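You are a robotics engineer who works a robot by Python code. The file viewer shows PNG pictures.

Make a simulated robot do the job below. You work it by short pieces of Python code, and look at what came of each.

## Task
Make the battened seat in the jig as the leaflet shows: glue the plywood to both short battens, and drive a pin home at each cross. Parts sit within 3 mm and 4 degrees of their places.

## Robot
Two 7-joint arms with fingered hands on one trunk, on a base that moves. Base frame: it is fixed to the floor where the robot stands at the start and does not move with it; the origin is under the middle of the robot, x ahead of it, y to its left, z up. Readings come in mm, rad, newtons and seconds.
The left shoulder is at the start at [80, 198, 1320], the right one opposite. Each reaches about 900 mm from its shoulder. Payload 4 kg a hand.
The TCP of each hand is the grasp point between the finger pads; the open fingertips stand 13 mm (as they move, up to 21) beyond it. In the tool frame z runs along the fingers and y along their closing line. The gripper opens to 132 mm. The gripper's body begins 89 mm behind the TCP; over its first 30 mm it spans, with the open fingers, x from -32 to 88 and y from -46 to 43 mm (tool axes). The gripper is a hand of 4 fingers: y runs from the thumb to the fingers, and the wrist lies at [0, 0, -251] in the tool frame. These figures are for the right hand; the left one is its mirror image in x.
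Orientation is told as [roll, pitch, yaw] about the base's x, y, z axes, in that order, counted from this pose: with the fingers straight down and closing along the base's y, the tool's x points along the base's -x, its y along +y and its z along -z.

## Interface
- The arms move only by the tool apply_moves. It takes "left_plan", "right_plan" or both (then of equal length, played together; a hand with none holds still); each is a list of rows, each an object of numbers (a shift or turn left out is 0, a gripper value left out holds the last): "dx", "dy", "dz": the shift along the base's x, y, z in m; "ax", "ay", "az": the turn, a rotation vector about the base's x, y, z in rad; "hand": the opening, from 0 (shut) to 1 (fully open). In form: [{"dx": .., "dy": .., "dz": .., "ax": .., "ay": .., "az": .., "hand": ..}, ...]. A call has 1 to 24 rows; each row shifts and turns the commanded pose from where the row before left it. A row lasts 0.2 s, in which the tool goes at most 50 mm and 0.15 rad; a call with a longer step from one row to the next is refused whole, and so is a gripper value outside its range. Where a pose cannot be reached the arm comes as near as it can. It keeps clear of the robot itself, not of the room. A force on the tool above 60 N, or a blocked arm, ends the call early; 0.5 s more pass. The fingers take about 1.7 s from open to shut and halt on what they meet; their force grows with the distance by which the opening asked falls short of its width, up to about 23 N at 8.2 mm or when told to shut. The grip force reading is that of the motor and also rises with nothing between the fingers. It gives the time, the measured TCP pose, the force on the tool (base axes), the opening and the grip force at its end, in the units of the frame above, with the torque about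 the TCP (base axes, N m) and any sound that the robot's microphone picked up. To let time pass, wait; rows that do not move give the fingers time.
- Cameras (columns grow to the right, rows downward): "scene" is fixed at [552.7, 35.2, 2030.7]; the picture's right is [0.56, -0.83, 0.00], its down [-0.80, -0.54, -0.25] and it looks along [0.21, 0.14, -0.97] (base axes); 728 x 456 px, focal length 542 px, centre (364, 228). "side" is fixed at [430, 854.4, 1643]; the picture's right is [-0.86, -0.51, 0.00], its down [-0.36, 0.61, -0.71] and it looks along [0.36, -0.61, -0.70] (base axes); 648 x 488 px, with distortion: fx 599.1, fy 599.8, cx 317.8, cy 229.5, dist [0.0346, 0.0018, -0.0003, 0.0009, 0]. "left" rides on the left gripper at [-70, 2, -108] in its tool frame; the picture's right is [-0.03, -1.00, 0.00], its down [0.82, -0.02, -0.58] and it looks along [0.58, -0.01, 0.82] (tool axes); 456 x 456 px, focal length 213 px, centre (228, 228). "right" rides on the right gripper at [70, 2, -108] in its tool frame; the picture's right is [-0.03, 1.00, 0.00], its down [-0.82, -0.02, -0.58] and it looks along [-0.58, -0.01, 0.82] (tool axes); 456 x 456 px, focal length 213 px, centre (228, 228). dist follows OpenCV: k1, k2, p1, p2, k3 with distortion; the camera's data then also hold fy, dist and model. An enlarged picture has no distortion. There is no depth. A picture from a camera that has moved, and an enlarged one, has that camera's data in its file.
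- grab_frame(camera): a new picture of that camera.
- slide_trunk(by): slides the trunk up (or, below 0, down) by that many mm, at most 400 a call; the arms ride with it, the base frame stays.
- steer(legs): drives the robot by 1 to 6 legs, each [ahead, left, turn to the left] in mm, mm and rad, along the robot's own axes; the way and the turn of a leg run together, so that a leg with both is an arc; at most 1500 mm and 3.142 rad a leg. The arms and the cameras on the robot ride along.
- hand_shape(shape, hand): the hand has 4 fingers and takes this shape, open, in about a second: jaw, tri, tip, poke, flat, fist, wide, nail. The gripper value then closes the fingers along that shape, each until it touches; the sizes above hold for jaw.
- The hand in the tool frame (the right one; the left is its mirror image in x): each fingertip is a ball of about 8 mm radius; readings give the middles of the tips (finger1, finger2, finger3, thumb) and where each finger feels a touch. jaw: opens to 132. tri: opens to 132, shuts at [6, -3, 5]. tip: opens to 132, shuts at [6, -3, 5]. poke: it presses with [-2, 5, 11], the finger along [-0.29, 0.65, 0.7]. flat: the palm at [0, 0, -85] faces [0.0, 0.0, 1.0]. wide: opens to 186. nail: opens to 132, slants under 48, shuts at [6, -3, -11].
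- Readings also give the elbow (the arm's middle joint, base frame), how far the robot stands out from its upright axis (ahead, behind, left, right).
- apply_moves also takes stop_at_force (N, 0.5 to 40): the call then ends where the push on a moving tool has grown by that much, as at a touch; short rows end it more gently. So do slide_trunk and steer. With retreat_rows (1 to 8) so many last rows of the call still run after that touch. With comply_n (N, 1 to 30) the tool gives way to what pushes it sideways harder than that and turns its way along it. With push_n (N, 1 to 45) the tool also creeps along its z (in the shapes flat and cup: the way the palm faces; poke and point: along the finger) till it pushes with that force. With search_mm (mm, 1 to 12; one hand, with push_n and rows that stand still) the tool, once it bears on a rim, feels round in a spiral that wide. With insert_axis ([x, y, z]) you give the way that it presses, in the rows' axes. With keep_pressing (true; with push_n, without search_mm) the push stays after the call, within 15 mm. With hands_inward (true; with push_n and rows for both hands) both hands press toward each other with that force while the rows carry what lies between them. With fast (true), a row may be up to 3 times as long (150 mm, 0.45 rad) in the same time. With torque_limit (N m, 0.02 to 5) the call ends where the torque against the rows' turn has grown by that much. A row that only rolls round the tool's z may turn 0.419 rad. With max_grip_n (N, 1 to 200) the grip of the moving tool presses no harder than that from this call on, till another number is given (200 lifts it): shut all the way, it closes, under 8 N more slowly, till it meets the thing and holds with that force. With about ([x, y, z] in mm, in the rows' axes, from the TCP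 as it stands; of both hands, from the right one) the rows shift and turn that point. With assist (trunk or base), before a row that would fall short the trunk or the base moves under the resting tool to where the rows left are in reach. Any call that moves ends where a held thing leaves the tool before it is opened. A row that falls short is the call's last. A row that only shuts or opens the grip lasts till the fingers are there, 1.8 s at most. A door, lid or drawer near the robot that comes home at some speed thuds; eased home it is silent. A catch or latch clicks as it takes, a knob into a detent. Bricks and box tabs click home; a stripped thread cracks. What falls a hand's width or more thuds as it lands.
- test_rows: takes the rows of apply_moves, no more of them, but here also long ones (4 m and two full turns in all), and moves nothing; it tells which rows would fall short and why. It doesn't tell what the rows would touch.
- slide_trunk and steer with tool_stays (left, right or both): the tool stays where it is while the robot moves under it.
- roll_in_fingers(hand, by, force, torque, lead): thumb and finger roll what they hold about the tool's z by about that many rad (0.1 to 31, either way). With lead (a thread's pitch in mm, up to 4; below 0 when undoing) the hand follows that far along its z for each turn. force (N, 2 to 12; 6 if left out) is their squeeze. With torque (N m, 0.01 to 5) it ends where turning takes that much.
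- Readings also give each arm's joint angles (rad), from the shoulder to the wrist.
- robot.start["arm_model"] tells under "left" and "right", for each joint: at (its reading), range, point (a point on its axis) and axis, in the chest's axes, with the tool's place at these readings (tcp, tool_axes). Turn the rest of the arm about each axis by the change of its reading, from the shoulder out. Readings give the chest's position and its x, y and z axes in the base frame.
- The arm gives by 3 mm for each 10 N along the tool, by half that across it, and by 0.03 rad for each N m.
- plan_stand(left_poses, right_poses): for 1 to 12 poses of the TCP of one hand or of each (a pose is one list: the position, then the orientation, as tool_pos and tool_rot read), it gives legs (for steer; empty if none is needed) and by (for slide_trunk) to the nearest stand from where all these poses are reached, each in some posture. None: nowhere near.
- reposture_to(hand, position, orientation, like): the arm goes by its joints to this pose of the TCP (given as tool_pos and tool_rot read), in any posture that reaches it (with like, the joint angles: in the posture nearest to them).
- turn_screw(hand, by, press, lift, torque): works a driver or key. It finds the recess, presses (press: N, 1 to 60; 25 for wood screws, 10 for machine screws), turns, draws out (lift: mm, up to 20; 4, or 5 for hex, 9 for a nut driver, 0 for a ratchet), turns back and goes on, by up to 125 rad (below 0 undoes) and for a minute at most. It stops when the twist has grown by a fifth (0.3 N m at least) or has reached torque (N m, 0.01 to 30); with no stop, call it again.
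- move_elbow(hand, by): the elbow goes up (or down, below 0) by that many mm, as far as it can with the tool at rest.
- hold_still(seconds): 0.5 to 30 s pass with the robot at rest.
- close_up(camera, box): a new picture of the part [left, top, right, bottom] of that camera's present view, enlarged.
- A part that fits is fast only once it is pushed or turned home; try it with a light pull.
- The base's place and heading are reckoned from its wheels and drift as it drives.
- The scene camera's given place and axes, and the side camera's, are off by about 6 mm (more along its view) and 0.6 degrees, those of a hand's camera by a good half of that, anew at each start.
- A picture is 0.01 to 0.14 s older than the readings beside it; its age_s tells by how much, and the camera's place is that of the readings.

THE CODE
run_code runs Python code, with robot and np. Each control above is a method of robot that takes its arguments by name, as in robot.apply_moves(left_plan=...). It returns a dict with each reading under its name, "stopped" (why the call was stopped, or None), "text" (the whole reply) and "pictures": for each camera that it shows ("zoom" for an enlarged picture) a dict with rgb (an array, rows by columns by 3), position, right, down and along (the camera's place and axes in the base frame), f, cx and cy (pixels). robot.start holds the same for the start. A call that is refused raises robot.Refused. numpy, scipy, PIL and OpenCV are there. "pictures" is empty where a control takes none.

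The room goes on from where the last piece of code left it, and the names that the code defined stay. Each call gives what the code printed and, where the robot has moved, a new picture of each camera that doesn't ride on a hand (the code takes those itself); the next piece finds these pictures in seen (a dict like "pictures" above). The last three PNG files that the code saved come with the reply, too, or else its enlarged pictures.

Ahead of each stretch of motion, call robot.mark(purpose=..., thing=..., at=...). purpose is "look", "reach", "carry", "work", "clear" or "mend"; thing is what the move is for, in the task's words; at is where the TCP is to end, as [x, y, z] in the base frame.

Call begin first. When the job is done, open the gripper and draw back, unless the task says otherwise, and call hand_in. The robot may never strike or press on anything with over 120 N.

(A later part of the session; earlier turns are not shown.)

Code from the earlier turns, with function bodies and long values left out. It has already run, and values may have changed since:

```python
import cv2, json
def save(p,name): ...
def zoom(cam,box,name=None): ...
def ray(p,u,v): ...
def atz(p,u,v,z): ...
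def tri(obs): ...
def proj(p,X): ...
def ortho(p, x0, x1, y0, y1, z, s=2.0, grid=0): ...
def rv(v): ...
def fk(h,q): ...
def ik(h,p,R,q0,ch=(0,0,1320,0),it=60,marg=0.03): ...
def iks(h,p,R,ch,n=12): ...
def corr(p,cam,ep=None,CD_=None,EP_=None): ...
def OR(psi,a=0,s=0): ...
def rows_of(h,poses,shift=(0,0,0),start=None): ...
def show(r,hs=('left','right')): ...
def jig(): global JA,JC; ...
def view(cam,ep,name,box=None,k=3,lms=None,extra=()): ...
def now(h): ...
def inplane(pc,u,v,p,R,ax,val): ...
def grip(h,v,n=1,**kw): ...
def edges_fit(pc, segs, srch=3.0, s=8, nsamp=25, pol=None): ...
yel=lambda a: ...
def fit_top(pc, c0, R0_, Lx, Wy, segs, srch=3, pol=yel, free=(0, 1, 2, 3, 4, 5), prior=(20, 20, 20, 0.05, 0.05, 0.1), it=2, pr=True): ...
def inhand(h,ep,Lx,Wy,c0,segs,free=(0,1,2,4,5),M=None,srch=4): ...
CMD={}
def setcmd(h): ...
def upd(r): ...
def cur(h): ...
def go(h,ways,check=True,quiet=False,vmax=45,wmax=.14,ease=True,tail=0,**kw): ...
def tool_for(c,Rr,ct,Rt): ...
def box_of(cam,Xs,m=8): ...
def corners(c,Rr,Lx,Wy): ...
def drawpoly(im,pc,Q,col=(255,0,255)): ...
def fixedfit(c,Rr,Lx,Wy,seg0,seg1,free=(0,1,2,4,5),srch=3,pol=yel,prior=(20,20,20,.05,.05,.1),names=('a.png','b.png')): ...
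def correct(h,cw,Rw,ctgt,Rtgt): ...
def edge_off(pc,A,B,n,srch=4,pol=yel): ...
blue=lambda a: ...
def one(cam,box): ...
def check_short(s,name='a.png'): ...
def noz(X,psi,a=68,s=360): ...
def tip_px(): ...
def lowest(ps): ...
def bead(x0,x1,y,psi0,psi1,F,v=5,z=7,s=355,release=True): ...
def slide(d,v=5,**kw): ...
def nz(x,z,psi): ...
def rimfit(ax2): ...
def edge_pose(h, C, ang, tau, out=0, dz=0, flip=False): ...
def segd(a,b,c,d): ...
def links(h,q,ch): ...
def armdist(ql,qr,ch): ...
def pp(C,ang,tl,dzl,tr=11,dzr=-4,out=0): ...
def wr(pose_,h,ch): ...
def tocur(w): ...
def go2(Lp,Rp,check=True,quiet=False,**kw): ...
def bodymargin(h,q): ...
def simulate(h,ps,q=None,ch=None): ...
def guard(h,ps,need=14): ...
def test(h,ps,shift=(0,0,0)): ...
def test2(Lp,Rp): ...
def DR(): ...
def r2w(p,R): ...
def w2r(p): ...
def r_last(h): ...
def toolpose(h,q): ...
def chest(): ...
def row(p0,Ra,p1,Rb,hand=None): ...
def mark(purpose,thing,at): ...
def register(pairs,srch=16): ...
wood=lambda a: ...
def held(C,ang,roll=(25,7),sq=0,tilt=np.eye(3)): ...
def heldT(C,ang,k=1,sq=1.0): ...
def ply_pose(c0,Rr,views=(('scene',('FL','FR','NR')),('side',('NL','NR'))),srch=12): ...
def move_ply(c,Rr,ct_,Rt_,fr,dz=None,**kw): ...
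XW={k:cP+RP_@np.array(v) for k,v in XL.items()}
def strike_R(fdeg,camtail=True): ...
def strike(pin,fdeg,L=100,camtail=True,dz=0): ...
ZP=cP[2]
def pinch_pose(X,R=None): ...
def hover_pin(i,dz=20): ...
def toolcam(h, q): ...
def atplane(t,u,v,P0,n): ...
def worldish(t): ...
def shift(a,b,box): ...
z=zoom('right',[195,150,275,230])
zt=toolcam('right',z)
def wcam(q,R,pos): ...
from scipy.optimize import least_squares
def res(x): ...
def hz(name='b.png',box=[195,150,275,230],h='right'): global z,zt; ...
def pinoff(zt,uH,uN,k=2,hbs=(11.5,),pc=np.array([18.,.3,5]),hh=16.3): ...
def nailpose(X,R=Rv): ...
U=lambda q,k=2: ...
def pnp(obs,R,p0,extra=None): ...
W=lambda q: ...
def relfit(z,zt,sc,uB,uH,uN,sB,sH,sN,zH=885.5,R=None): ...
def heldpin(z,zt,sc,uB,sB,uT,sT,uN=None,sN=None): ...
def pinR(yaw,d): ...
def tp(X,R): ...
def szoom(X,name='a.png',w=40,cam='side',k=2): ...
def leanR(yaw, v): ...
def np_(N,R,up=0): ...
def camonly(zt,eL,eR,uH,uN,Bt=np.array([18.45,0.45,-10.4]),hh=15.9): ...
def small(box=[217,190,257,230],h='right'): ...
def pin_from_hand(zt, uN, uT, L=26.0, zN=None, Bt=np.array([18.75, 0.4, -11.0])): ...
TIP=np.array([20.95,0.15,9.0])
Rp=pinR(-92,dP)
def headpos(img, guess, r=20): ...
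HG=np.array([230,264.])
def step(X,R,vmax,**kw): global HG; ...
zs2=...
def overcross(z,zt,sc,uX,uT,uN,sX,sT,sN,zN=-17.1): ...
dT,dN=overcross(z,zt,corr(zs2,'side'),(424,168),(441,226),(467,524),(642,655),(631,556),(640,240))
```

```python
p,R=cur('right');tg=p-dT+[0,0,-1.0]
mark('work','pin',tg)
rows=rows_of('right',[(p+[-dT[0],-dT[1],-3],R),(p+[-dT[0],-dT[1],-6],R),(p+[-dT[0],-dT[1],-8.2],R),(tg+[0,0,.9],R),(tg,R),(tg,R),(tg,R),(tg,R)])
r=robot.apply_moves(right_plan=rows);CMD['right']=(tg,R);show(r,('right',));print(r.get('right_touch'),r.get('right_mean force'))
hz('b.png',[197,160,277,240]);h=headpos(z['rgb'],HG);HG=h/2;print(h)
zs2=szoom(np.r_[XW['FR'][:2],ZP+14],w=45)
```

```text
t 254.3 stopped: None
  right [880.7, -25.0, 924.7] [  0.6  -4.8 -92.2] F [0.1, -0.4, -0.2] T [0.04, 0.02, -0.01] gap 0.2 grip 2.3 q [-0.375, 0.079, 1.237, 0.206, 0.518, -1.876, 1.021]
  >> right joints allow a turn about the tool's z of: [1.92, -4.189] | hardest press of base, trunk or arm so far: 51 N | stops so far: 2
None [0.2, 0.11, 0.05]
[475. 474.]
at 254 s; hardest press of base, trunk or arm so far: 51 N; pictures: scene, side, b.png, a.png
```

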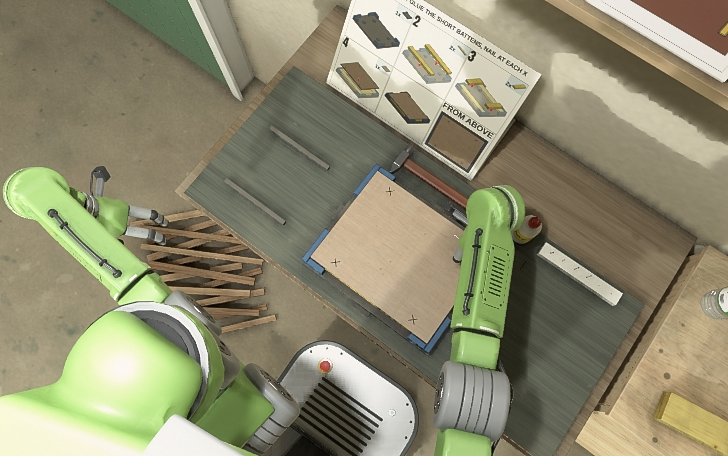

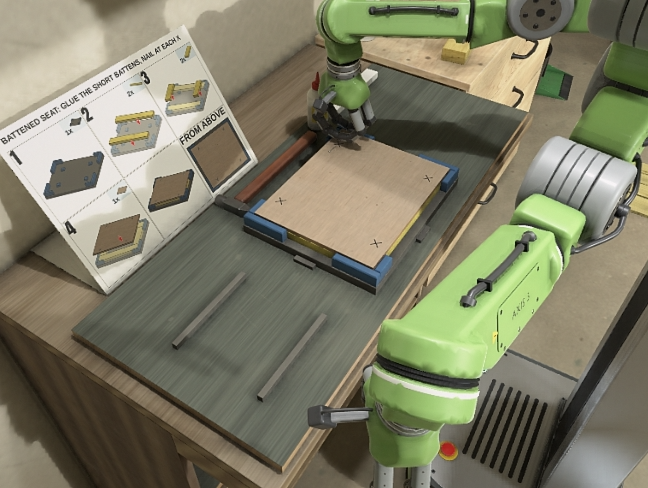

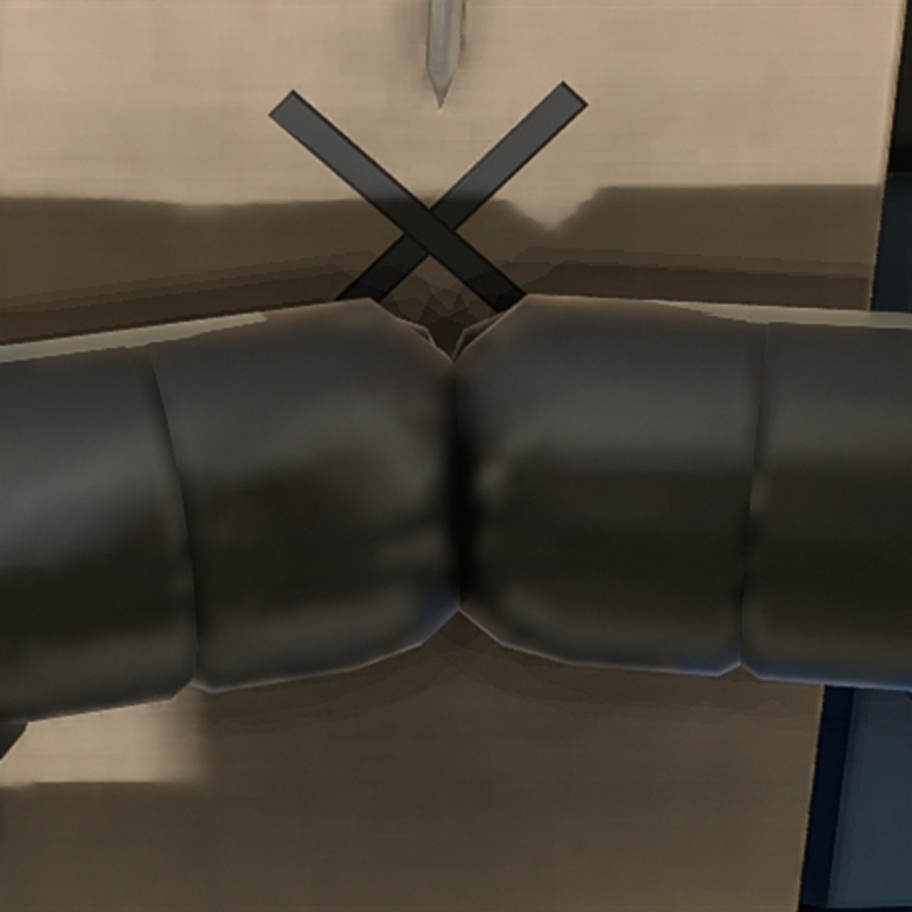

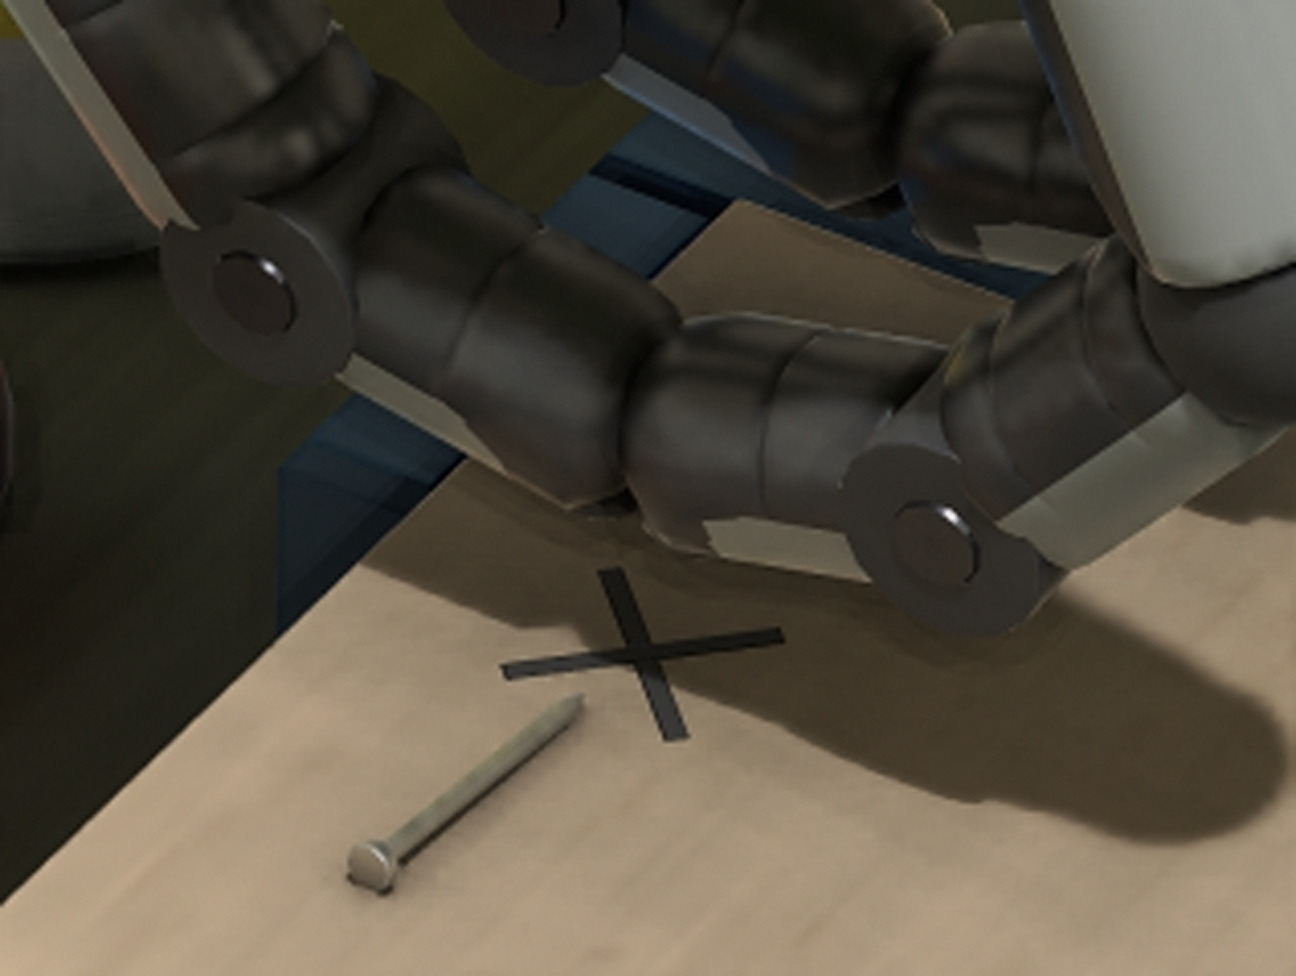

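```python
sc=corr(zs2,'side');Pt=atz(sc,583/2,697/2,ZP+.3);Ph=atz(sc,369/2,866/2,ZP+1.75);print('side',Pt.round(2),Ph.round(2),np.linalg.norm(Pt-Ph))
zz=zoom('right',[192,95,282,185]);save(U(zz),'b.png')
pr=robot.grab_frame(camera='right')['pictures']['right'];save(U(pr),'c.png')
print(CMD['right'][0],CMD['right'][1].round(3))
```

```text
side [881.01   2.47 913.8 ] [883.44  28.05 915.25] 25.742770579314826
[879.22877762 -27.29888854 923.06780485] [[ 0.035  0.999  0.007]
 [ 0.996 -0.034 -0.086]
 [-0.086  0.01  -0.996]]
at 254 s; hardest press of base, trunk or arm so far: 51 N; pictures: b.png, c.png
```

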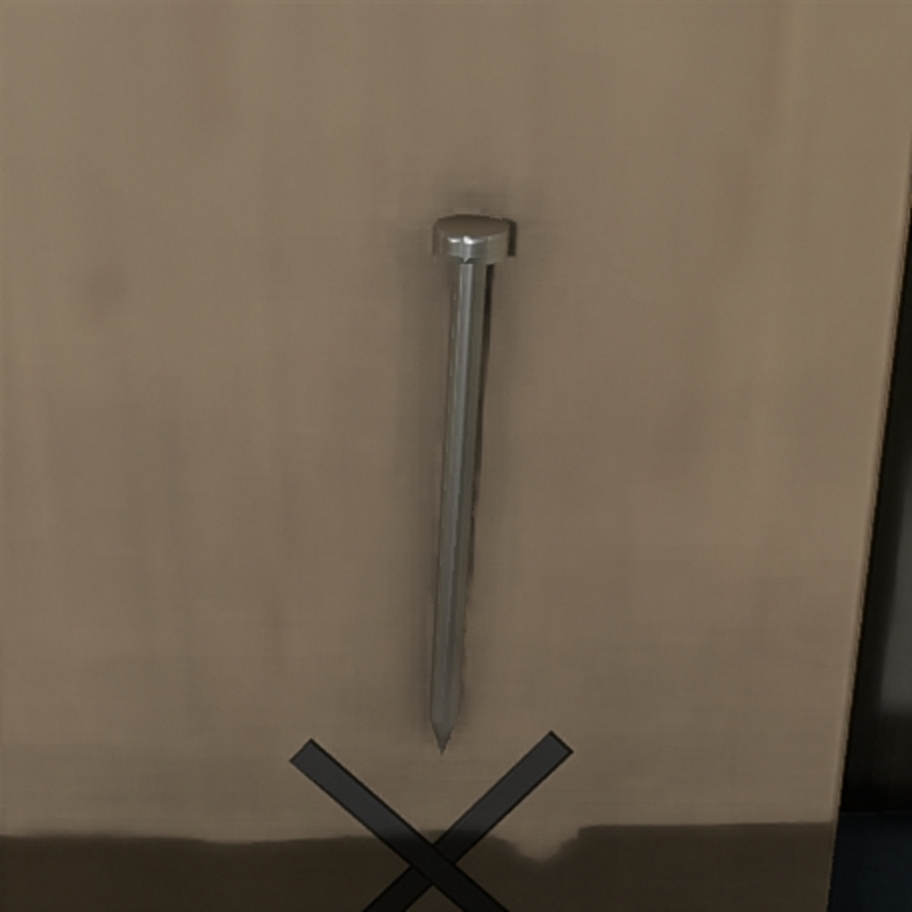

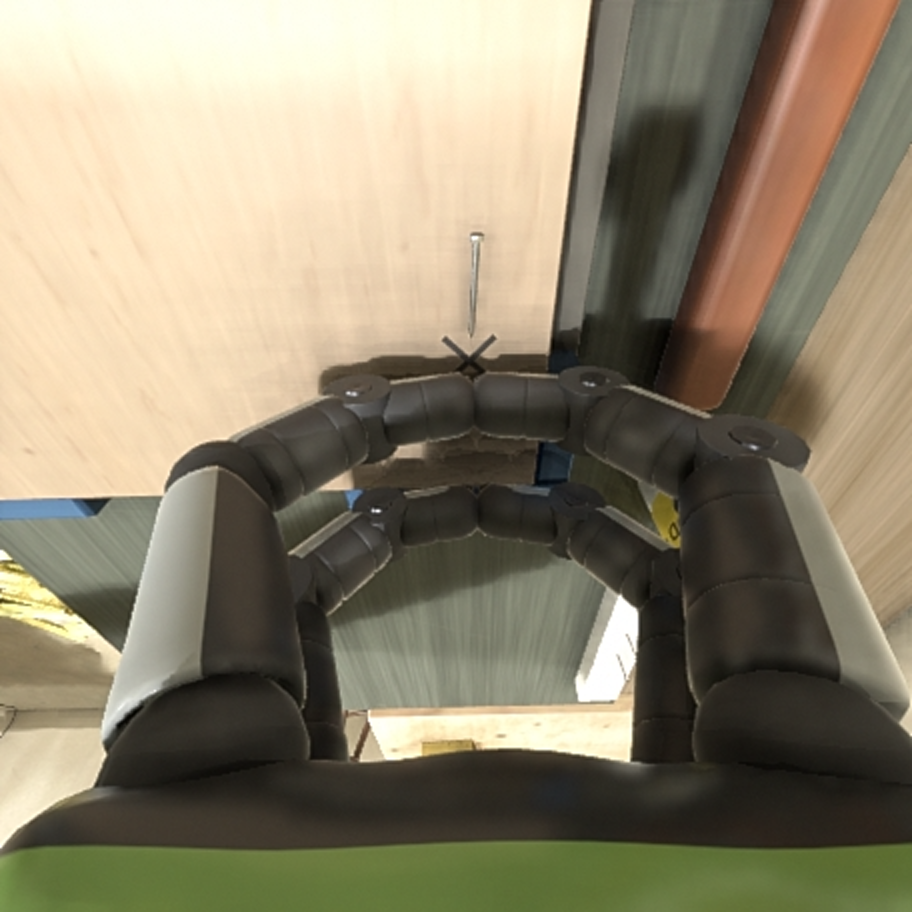

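```python
p,R=cur('right');zzt=toolcam('right',zz);c=p+[0,0,1.2]+R@zzt['position'];w=wcam(zz,R,c)
a=atz(w,442/2,755/2,ZP+.3);b=atz(w,472/2,226/2,ZP+1.75);x=atz(w,427/2,865/2,ZP);print(a.round(2),b.round(2),x.round(2),np.linalg.norm(a-b))
d=(b-a)/np.linalg.norm(b-a);yaw=-90-np.degrees(np.arctan2(d[0],d[1]));print(yaw)
G=b-8.5*d
Rl=OR(yaw,0,0)@rv([0,np.radians(1.6),0]);print((Rl@[-36,0,0]).round(2))
FN=np.array([-18,0.4,-1.6])
tg=np.r_[G[:2],ZP+3.5-1.2]-Rl@FN
mark('mend','pin',tg)
r=go('right',[(p+[0,10,4],R,0.09),(tg+[0,-6,7],Rl,0.09),(tg,Rl,0.09,6)],vmax=20,tail=1,max_grip_n=5)
hz('b.png',[197,195,277,275])
zs2=szoom(np.r_[G[:2],ZP+10],w=60)
```

```text
[880.59  -0.1  913.8 ] [883.05  26.01 915.25] [879.47  -6.7  913.5 ] 26.264903310323675
-95.3951385674491
[ -3.38 -35.83  -1.01]
t 255.8 stopped: None
  right [885.8, 37.6, 915.4] [  0.1   1.2 -95.3] F [0.2, 0.7, 0.1] T [-0.02, -0.01, -0.02] gap 11.5 grip 0.0 q [-0.44, 0.206, 1.114, 0.168, 0.567, -1.773, 1.087]
  >> right joints allow a turn about the tool's z of: [1.92, -4.189] | hardest press of base, trunk or arm so far: 51 N | stops so far: 2
  cmd [883.6  35.6 914.7] read-cmd [-0.5 -1.2  0.7] cam-cmd [-0.9 -0.1  0.7] [-0.45  0.08  0.17] meanF None
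at 256 s; hardest press of base, trunk or arm so far: 51 N; pictures: scene, side, b.png, a.png
```

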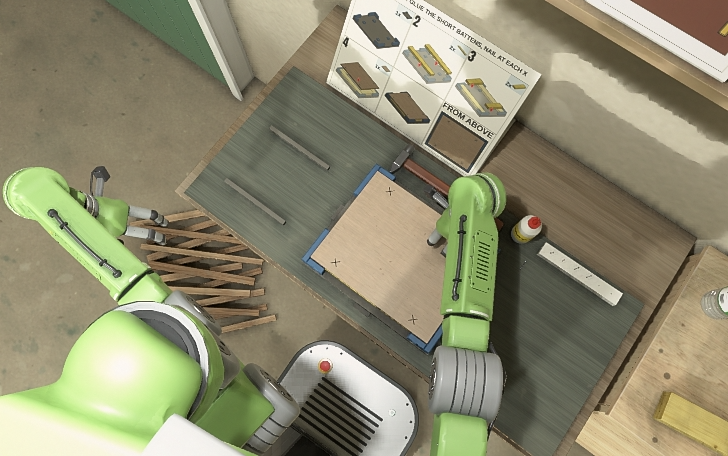

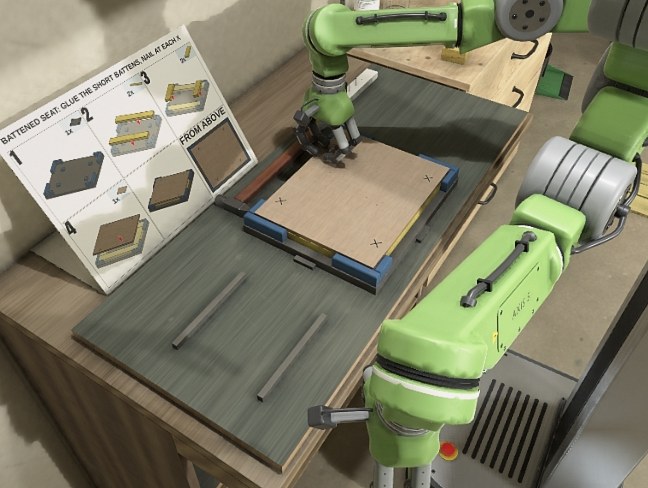

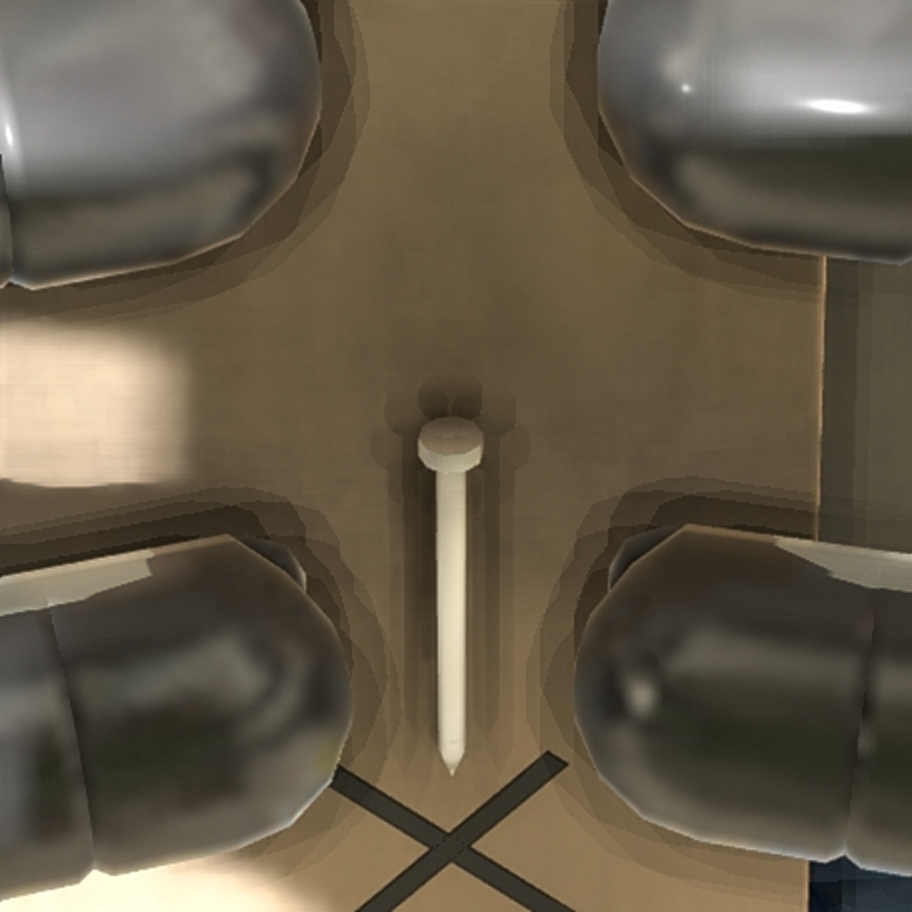

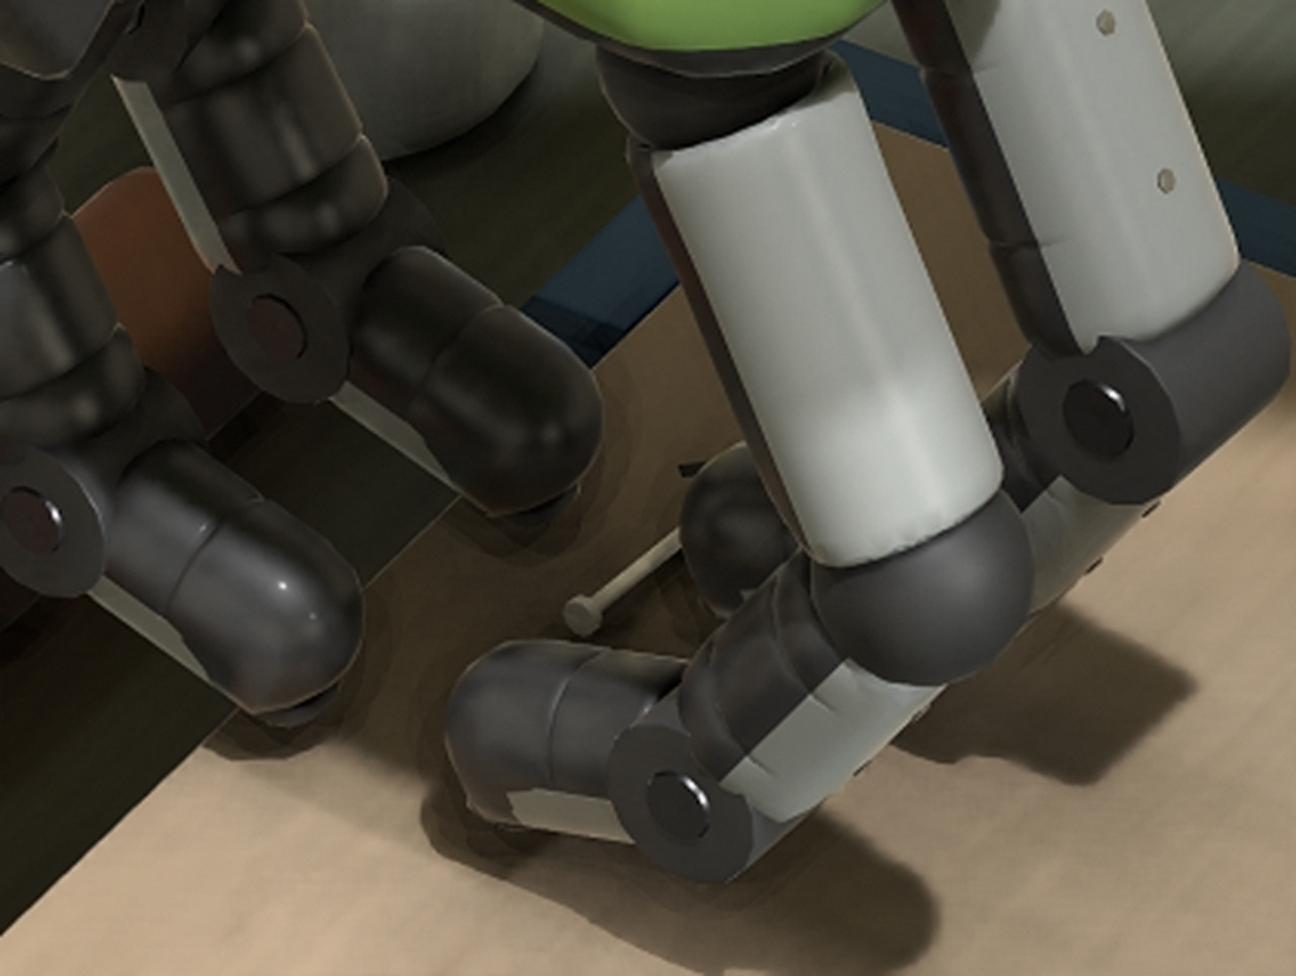

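```python
import inspect
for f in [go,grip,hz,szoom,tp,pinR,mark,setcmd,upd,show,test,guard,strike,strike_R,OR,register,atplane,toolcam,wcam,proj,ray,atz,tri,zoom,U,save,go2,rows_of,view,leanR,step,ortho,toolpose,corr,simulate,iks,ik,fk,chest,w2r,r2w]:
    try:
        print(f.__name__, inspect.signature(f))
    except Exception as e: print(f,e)
print(CMD, cur.keys() if hasattr(cur,'keys') else cur)
print(Rl, FN, TIP if 'TIP' in globals() else None)
hz('a',[128,128,328,328],'right')
```

```text
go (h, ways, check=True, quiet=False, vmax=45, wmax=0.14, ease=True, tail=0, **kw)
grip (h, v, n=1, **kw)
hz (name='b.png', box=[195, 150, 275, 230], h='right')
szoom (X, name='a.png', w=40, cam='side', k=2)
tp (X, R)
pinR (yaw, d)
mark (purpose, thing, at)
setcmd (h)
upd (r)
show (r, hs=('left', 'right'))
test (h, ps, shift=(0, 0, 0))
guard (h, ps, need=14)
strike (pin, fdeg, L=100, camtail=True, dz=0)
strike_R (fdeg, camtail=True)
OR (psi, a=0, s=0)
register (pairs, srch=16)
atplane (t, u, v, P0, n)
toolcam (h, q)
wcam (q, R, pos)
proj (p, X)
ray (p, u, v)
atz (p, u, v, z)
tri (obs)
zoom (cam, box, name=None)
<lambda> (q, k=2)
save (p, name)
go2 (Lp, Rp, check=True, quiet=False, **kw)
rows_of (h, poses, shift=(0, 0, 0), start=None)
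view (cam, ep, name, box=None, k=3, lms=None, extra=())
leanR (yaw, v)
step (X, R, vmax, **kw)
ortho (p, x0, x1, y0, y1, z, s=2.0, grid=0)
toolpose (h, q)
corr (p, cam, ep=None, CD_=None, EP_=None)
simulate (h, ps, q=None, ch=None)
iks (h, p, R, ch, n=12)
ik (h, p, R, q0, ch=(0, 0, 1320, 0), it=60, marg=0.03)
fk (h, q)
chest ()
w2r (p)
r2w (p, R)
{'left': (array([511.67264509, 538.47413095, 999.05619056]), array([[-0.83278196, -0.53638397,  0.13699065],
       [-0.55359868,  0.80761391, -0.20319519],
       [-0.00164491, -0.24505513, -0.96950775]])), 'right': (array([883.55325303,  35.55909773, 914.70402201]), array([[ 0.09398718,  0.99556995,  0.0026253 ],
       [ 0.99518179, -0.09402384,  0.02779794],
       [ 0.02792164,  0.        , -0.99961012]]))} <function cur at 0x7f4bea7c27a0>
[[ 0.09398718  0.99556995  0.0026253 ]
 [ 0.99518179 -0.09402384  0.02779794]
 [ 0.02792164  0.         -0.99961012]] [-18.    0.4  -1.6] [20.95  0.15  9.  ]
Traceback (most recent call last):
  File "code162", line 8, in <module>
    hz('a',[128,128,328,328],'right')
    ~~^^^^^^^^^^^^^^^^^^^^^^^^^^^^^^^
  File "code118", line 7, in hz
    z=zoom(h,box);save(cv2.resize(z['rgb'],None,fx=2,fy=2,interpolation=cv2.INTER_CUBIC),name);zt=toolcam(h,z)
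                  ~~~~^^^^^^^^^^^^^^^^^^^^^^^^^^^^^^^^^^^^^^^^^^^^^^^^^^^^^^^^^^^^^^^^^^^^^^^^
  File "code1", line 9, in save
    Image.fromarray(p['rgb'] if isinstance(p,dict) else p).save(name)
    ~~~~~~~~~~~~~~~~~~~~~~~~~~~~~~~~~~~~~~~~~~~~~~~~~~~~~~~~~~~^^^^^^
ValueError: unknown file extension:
at 256 s; hardest press of base, trunk or arm so far: 51 N; pictures: 989_zoom.png
```

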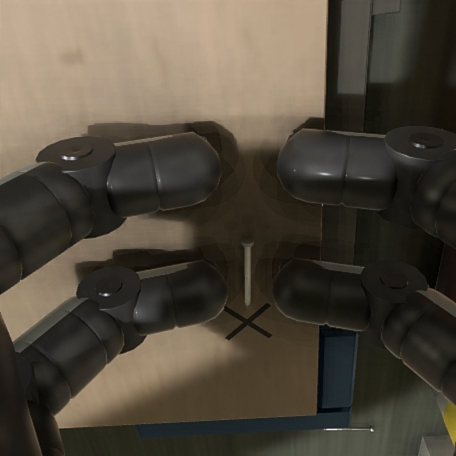

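```python
hz('a.png',[195,220,305,330],'right')
p=robot.grab_frame(camera='right')['pictures']['right'];save(U(p,2),'b.png')
p=robot.grab_frame(camera='side')['pictures']['side'];save(U(p,2),'c.png')
print(cur('right'))
r=robot.hold_still(seconds=0.5);print(r['text'])
```

```text
(array([883.55325303,  35.55909773, 914.70402201]), array([[ 0.09398718,  0.99556995,  0.0026253 ],
       [ 0.99518179, -0.09402384,  0.02779794],
       [ 0.02792164,  0.        , -0.99961012]]))
t: 256.3
left_tool_pos: [514.5, 542.1, 999.1]
left_tool_rot: [-0.248, -0.002, 0.585]
left_contact_force: [0.0, 0.0, 0.2]
left_mean force: [-0.36, 0.14, -0.25]
left_torque: [0.02, 0.01, 0.0]
left_finger_gap: 83.1
left_grasp_force: 0.2
left_shape: jaw
left_fingertips: [[-18.7, 48.1, 5.4], [18.1, 48.2, 5.1], [18.0, -47.2, 5.0], [-18.9, -47.6, 4.9]]
left_joint angles: [1.421, -0.52, 1.623, 0.691, 1.239, -2.594, 1.843]
left_elbow: [436.4, 290.1, 1213.6]
right_tool_pos: [885.8, 37.5, 915.7]
right_tool_rot: [0.003, 0.023, -1.663]
right_contact_force: [-0.1, 0.6, 0.7]
right_mean force: [-0.24, 0.0, 0.06]
right_torque: [-0.03, 0.0, -0.04]
right_finger_gap: 11.5
right_grasp_force: 0.0
right_shape: nail
right_fingertips: [[17.2, 13.7, -11.3], [-17.7, 14.3, -11.4], [-17.9, -14.7, -9.8], [17.6, -14.1, -11.2]]
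right_joint angles: [-0.438, 0.204, 1.115, 0.169, 0.567, -1.772, 1.086]
right_elbow: [611.0, -97.9, 1227.1]
trunk travel left (down, up): [-811.0, 29.0]
robot x, y, heading: [341.9, 13.2, 0.009]
stands out: [611.0, 275.0, 642.0, 286.0]
chest position: [347.3, 12.4, 1400.8]
chest axes: [[1.0, 0.0063, -0.0016], [-0.0063, 1.0, -0.0014], [0.0016, 0.0014, 1.0]]
hardest press of base, trunk or arm so far: 51 N
stops so far: 2
at 256 s; hardest press of base, trunk or arm so far: 51 N; pictures: scene, side, a.png, b.png, c.png
```

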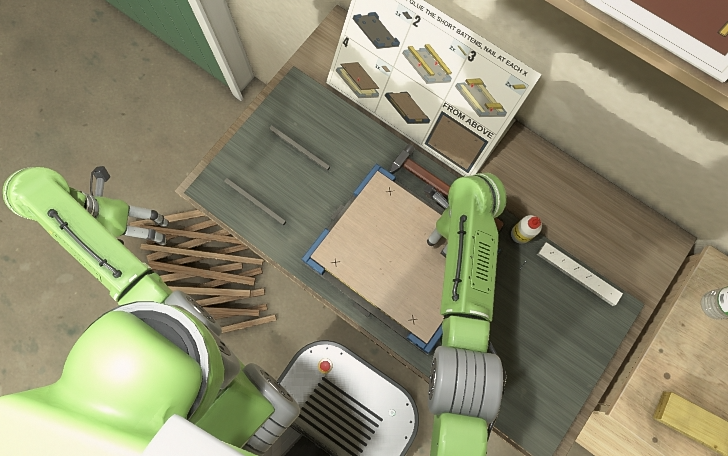

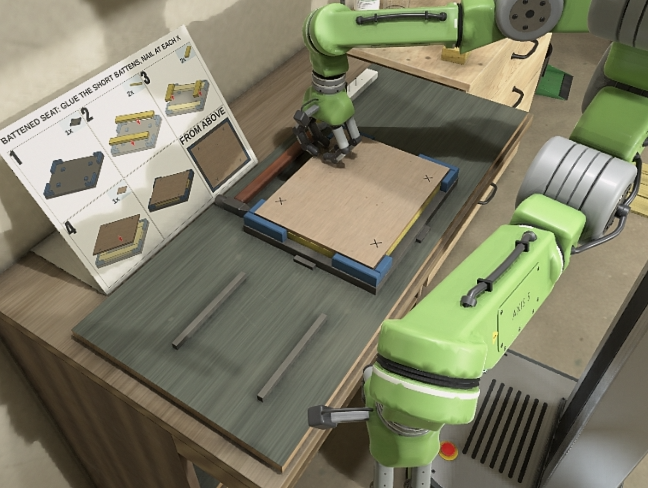

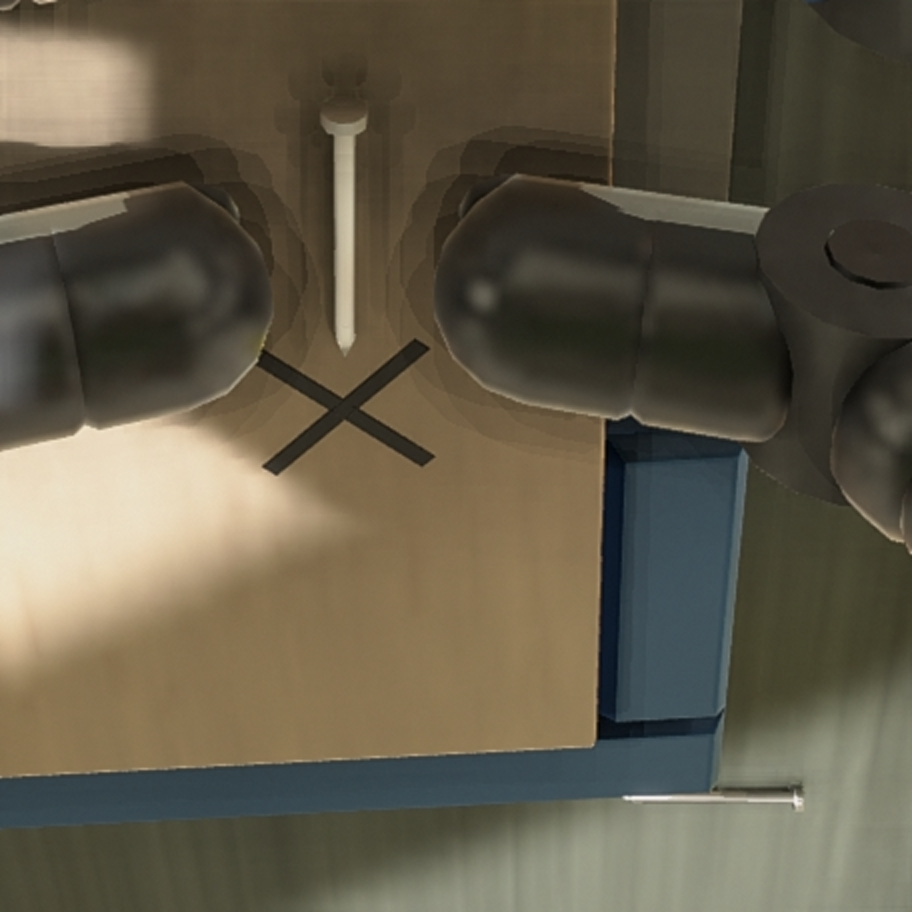

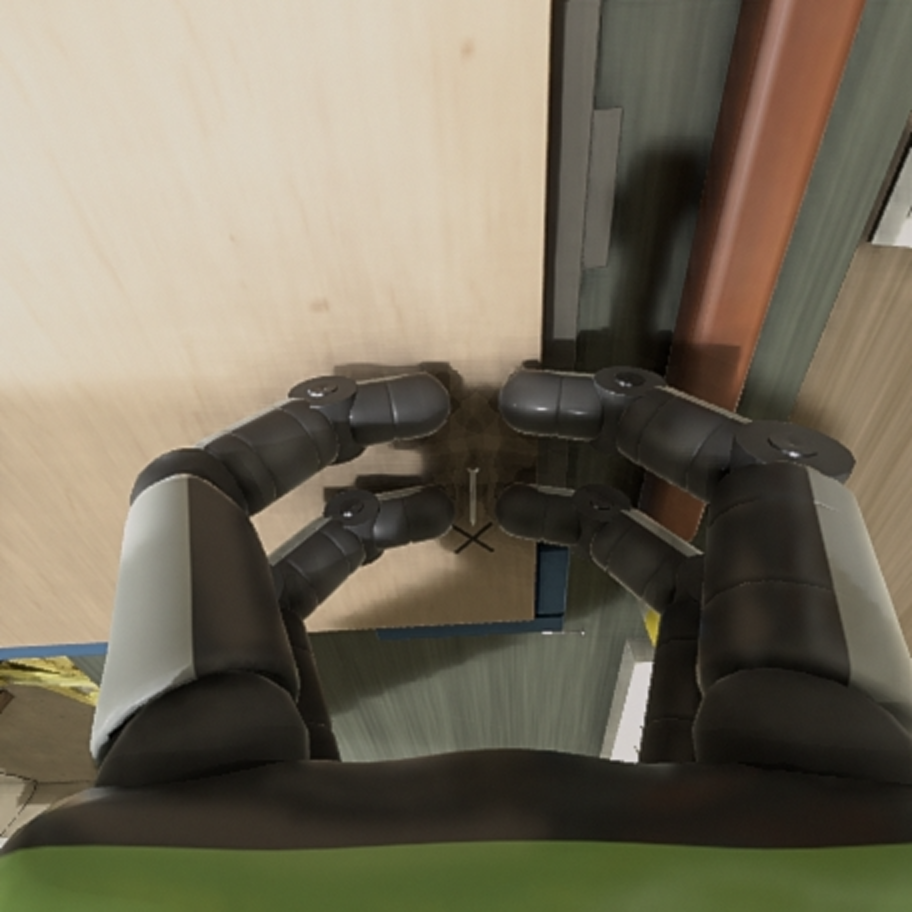

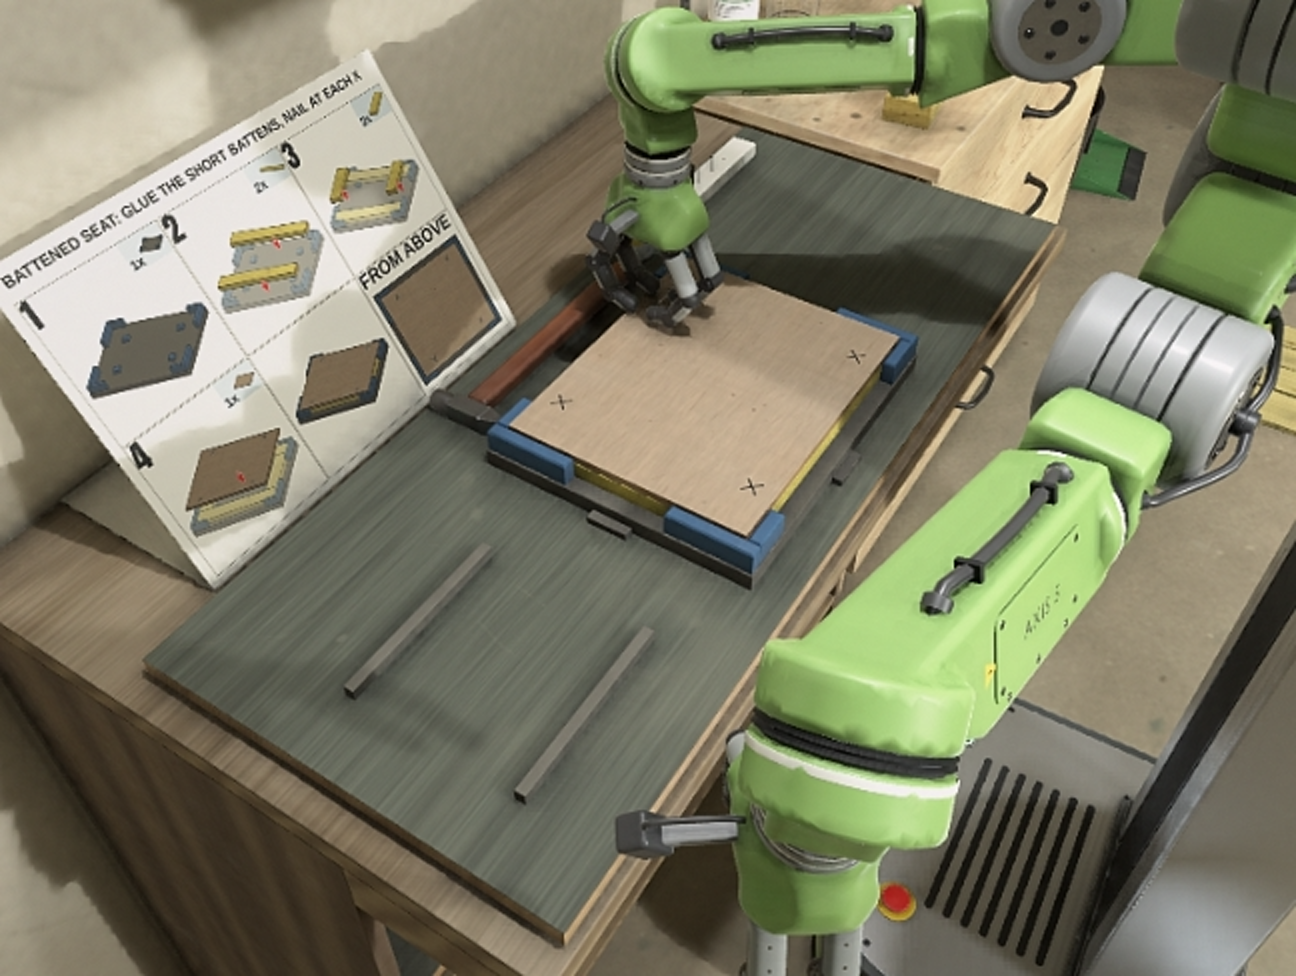

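```python
mark('reach','pin lying on the plywood',[883.6,35.6,911])
r=robot.apply_moves(right_plan=[{'dz':-0.001},{},{},{},{}],push_n=3,max_grip_n=5)
print(r['stopped']);show(r,('right',))
print(r['text'][-600:])
hz('a.png',[195,220,305,330],'right')
```

```text
None
t 257.7 stopped: None
  right [886.3, 40.0, 911.2] [  0.2   1.3 -95.3] F [-0.3, -0.9, 2.9] T [-0.06, 0.02, -0.01] gap 11.9 grip 0.0 q [-0.44, 0.211, 1.094, 0.169, 0.56, -1.756, 1.08]
  >> right joints allow a turn about the tool's z of: [1.92, -4.189] | hardest press of base, trunk or arm so far: 51 N | stops so far: 2
 -11.1], [-17.9, -14.7, -9.8], [17.6, -14.1, -11.2]]
right_touch: [-, [-18.5, 13.5, -2.6], [-19.9, -13.9, -3.7], -]
right_joint angles: [-0.44, 0.211, 1.094, 0.169, 0.56, -1.756, 1.08]
right_elbow: [611.6, -97.8, 1227.6]
right joints allow a turn about the tool's z of: [1.92, -4.189]
trunk travel left (down, up): [-811.0, 29.0]
robot x, y, heading: [341.9, 13.2, 0.009]
stands out: [611.0, 275.0, 642.0, 286.0]
chest position: [347.0, 12.3, 1400.8]
chest axes: [[1.0, 0.0062, -0.0013], [-0.0062, 1.0, -0.0013], [0.0013, 0.0013, 1.0]]
hardest press of base, trunk or arm so far: 51 N
stops so far: 2
at 258 s; hardest press of base, trunk or arm so far: 51 N; pictures: scene, side, a.png
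```

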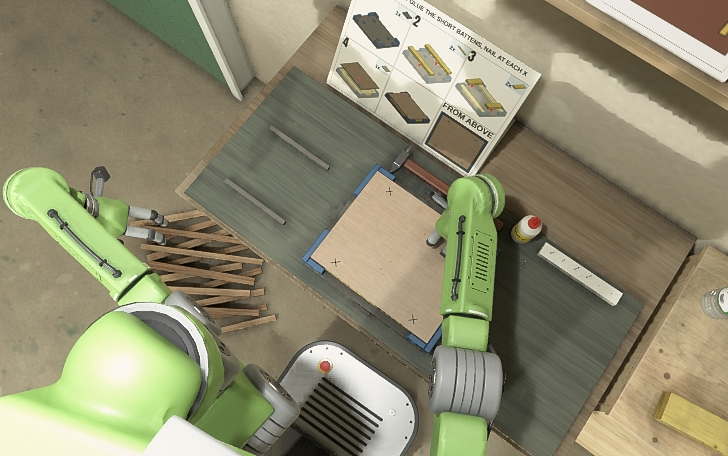

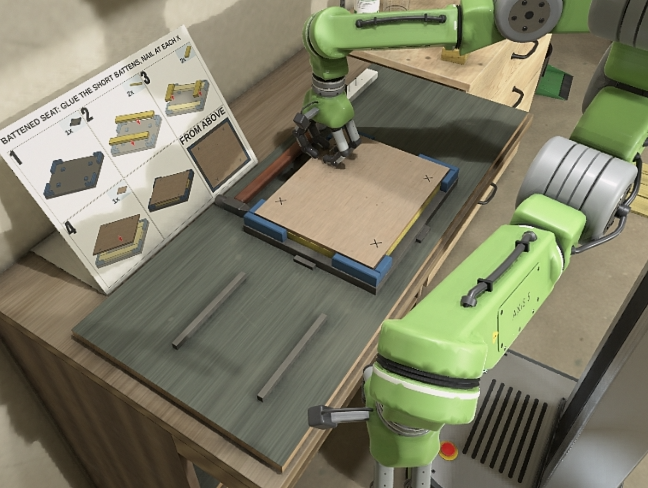

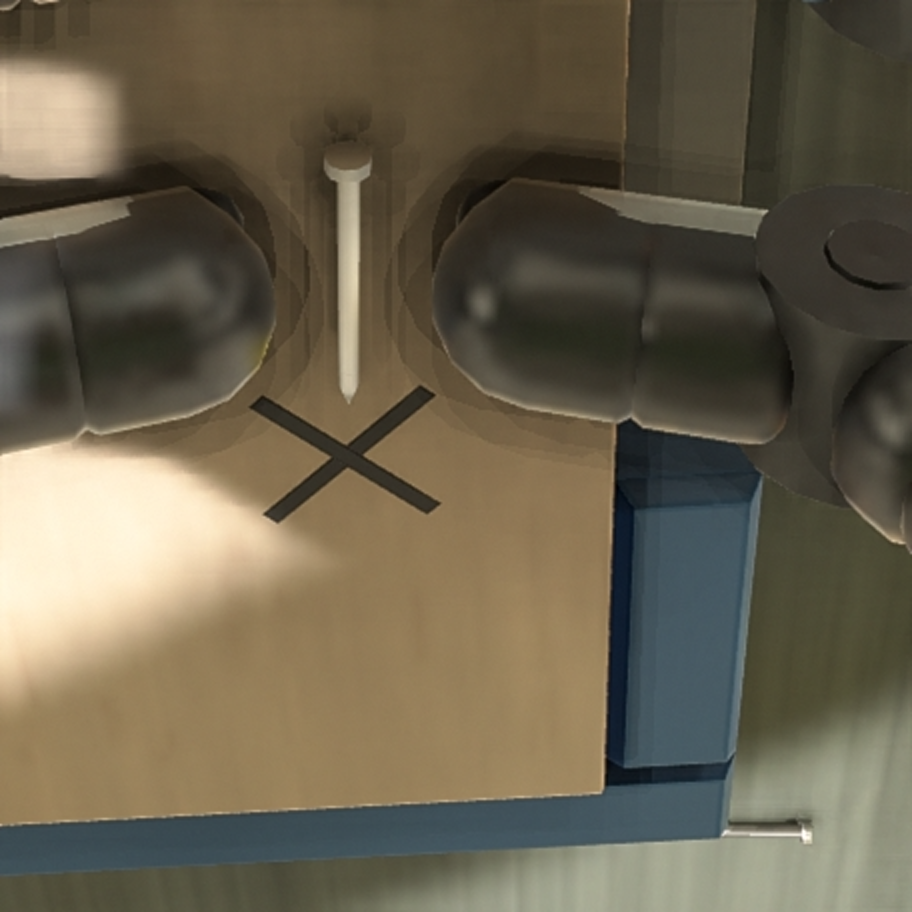

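```python
print(zt.keys() if hasattr(zt,'keys') else zt)
import types
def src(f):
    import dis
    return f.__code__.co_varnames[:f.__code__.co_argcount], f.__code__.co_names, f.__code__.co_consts
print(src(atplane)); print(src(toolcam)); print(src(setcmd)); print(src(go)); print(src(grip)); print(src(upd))
n_=np.array([0.0279,0,-1.0])
for (u,v,zz) in [(348,160,-1.6-1.75),(348,403,-1.6-0.8),(348,458,-1.6)]:
    print(atplane(zt,u,v,np.array([-18,0,zz]),n_), atplane(zt,u/2,v/2,np.array([-18,0,zz]),n_))
```

```text
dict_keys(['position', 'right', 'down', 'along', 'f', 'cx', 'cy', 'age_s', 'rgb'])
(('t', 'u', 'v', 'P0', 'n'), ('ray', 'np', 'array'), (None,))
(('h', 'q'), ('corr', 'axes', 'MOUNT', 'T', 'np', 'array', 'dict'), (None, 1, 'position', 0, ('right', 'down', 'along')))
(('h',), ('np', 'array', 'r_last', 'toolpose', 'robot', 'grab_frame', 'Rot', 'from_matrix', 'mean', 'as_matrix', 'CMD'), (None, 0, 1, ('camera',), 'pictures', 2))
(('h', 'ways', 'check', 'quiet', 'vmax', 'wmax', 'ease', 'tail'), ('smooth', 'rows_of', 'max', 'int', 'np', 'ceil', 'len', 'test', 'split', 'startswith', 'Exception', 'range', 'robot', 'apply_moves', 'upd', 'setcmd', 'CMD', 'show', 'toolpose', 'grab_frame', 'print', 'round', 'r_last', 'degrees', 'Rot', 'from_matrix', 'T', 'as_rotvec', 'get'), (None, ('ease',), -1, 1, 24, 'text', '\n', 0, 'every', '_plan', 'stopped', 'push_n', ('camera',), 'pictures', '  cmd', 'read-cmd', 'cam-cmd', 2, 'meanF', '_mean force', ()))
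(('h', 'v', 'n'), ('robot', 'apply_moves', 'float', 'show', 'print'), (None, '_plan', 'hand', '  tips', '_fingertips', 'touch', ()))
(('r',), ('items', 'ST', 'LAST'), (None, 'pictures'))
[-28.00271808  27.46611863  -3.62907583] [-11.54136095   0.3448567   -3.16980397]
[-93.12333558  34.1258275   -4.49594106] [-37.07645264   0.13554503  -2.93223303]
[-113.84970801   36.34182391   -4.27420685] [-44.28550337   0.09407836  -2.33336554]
at 258 s; hardest press of base, trunk or arm so far: 51 N; pictures: none, as the robot has not moved
```

```python
mark('work','pin lying on the plywood',[883.6,37.5,910])
r=robot.apply_moves(right_plan=[{'hand':0.0},{},{}],push_n=3,max_grip_n=5)
print(r['stopped']);show(r,('right',));print(r['right_fingertips'],r.get('right_touch'))
hz('a.png',[195,220,305,330],'right')
```

```text
None
t 259.0 stopped: None
  right [886.5, 40.1, 911.5] [  0.1   1.5 -95.8] F [0.0, -0.1, 2.3] T [-0.01, -0.02, 0.04] gap 0.0 grip 5.3 q [-0.438, 0.213, 1.096, 0.166, 0.565, -1.758, 1.086]
  >> right joints allow a turn about the tool's z of: [1.92, -4.189] | hardest press of base, trunk or arm so far: 51 N | stops so far: 2
[[18.0, 5.2, -10.3], [-18.3, 6.2, -10.5], [-17.7, -5.6, -11.3], [18.1, -5.8, -10.7]] [None, [-19.1, 0.7, -4.2], [-17.7, -1.2, -3.9], None]
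at 259 s; hardest press of base, trunk or arm so far: 51 N; pictures: scene, side, a.png
```

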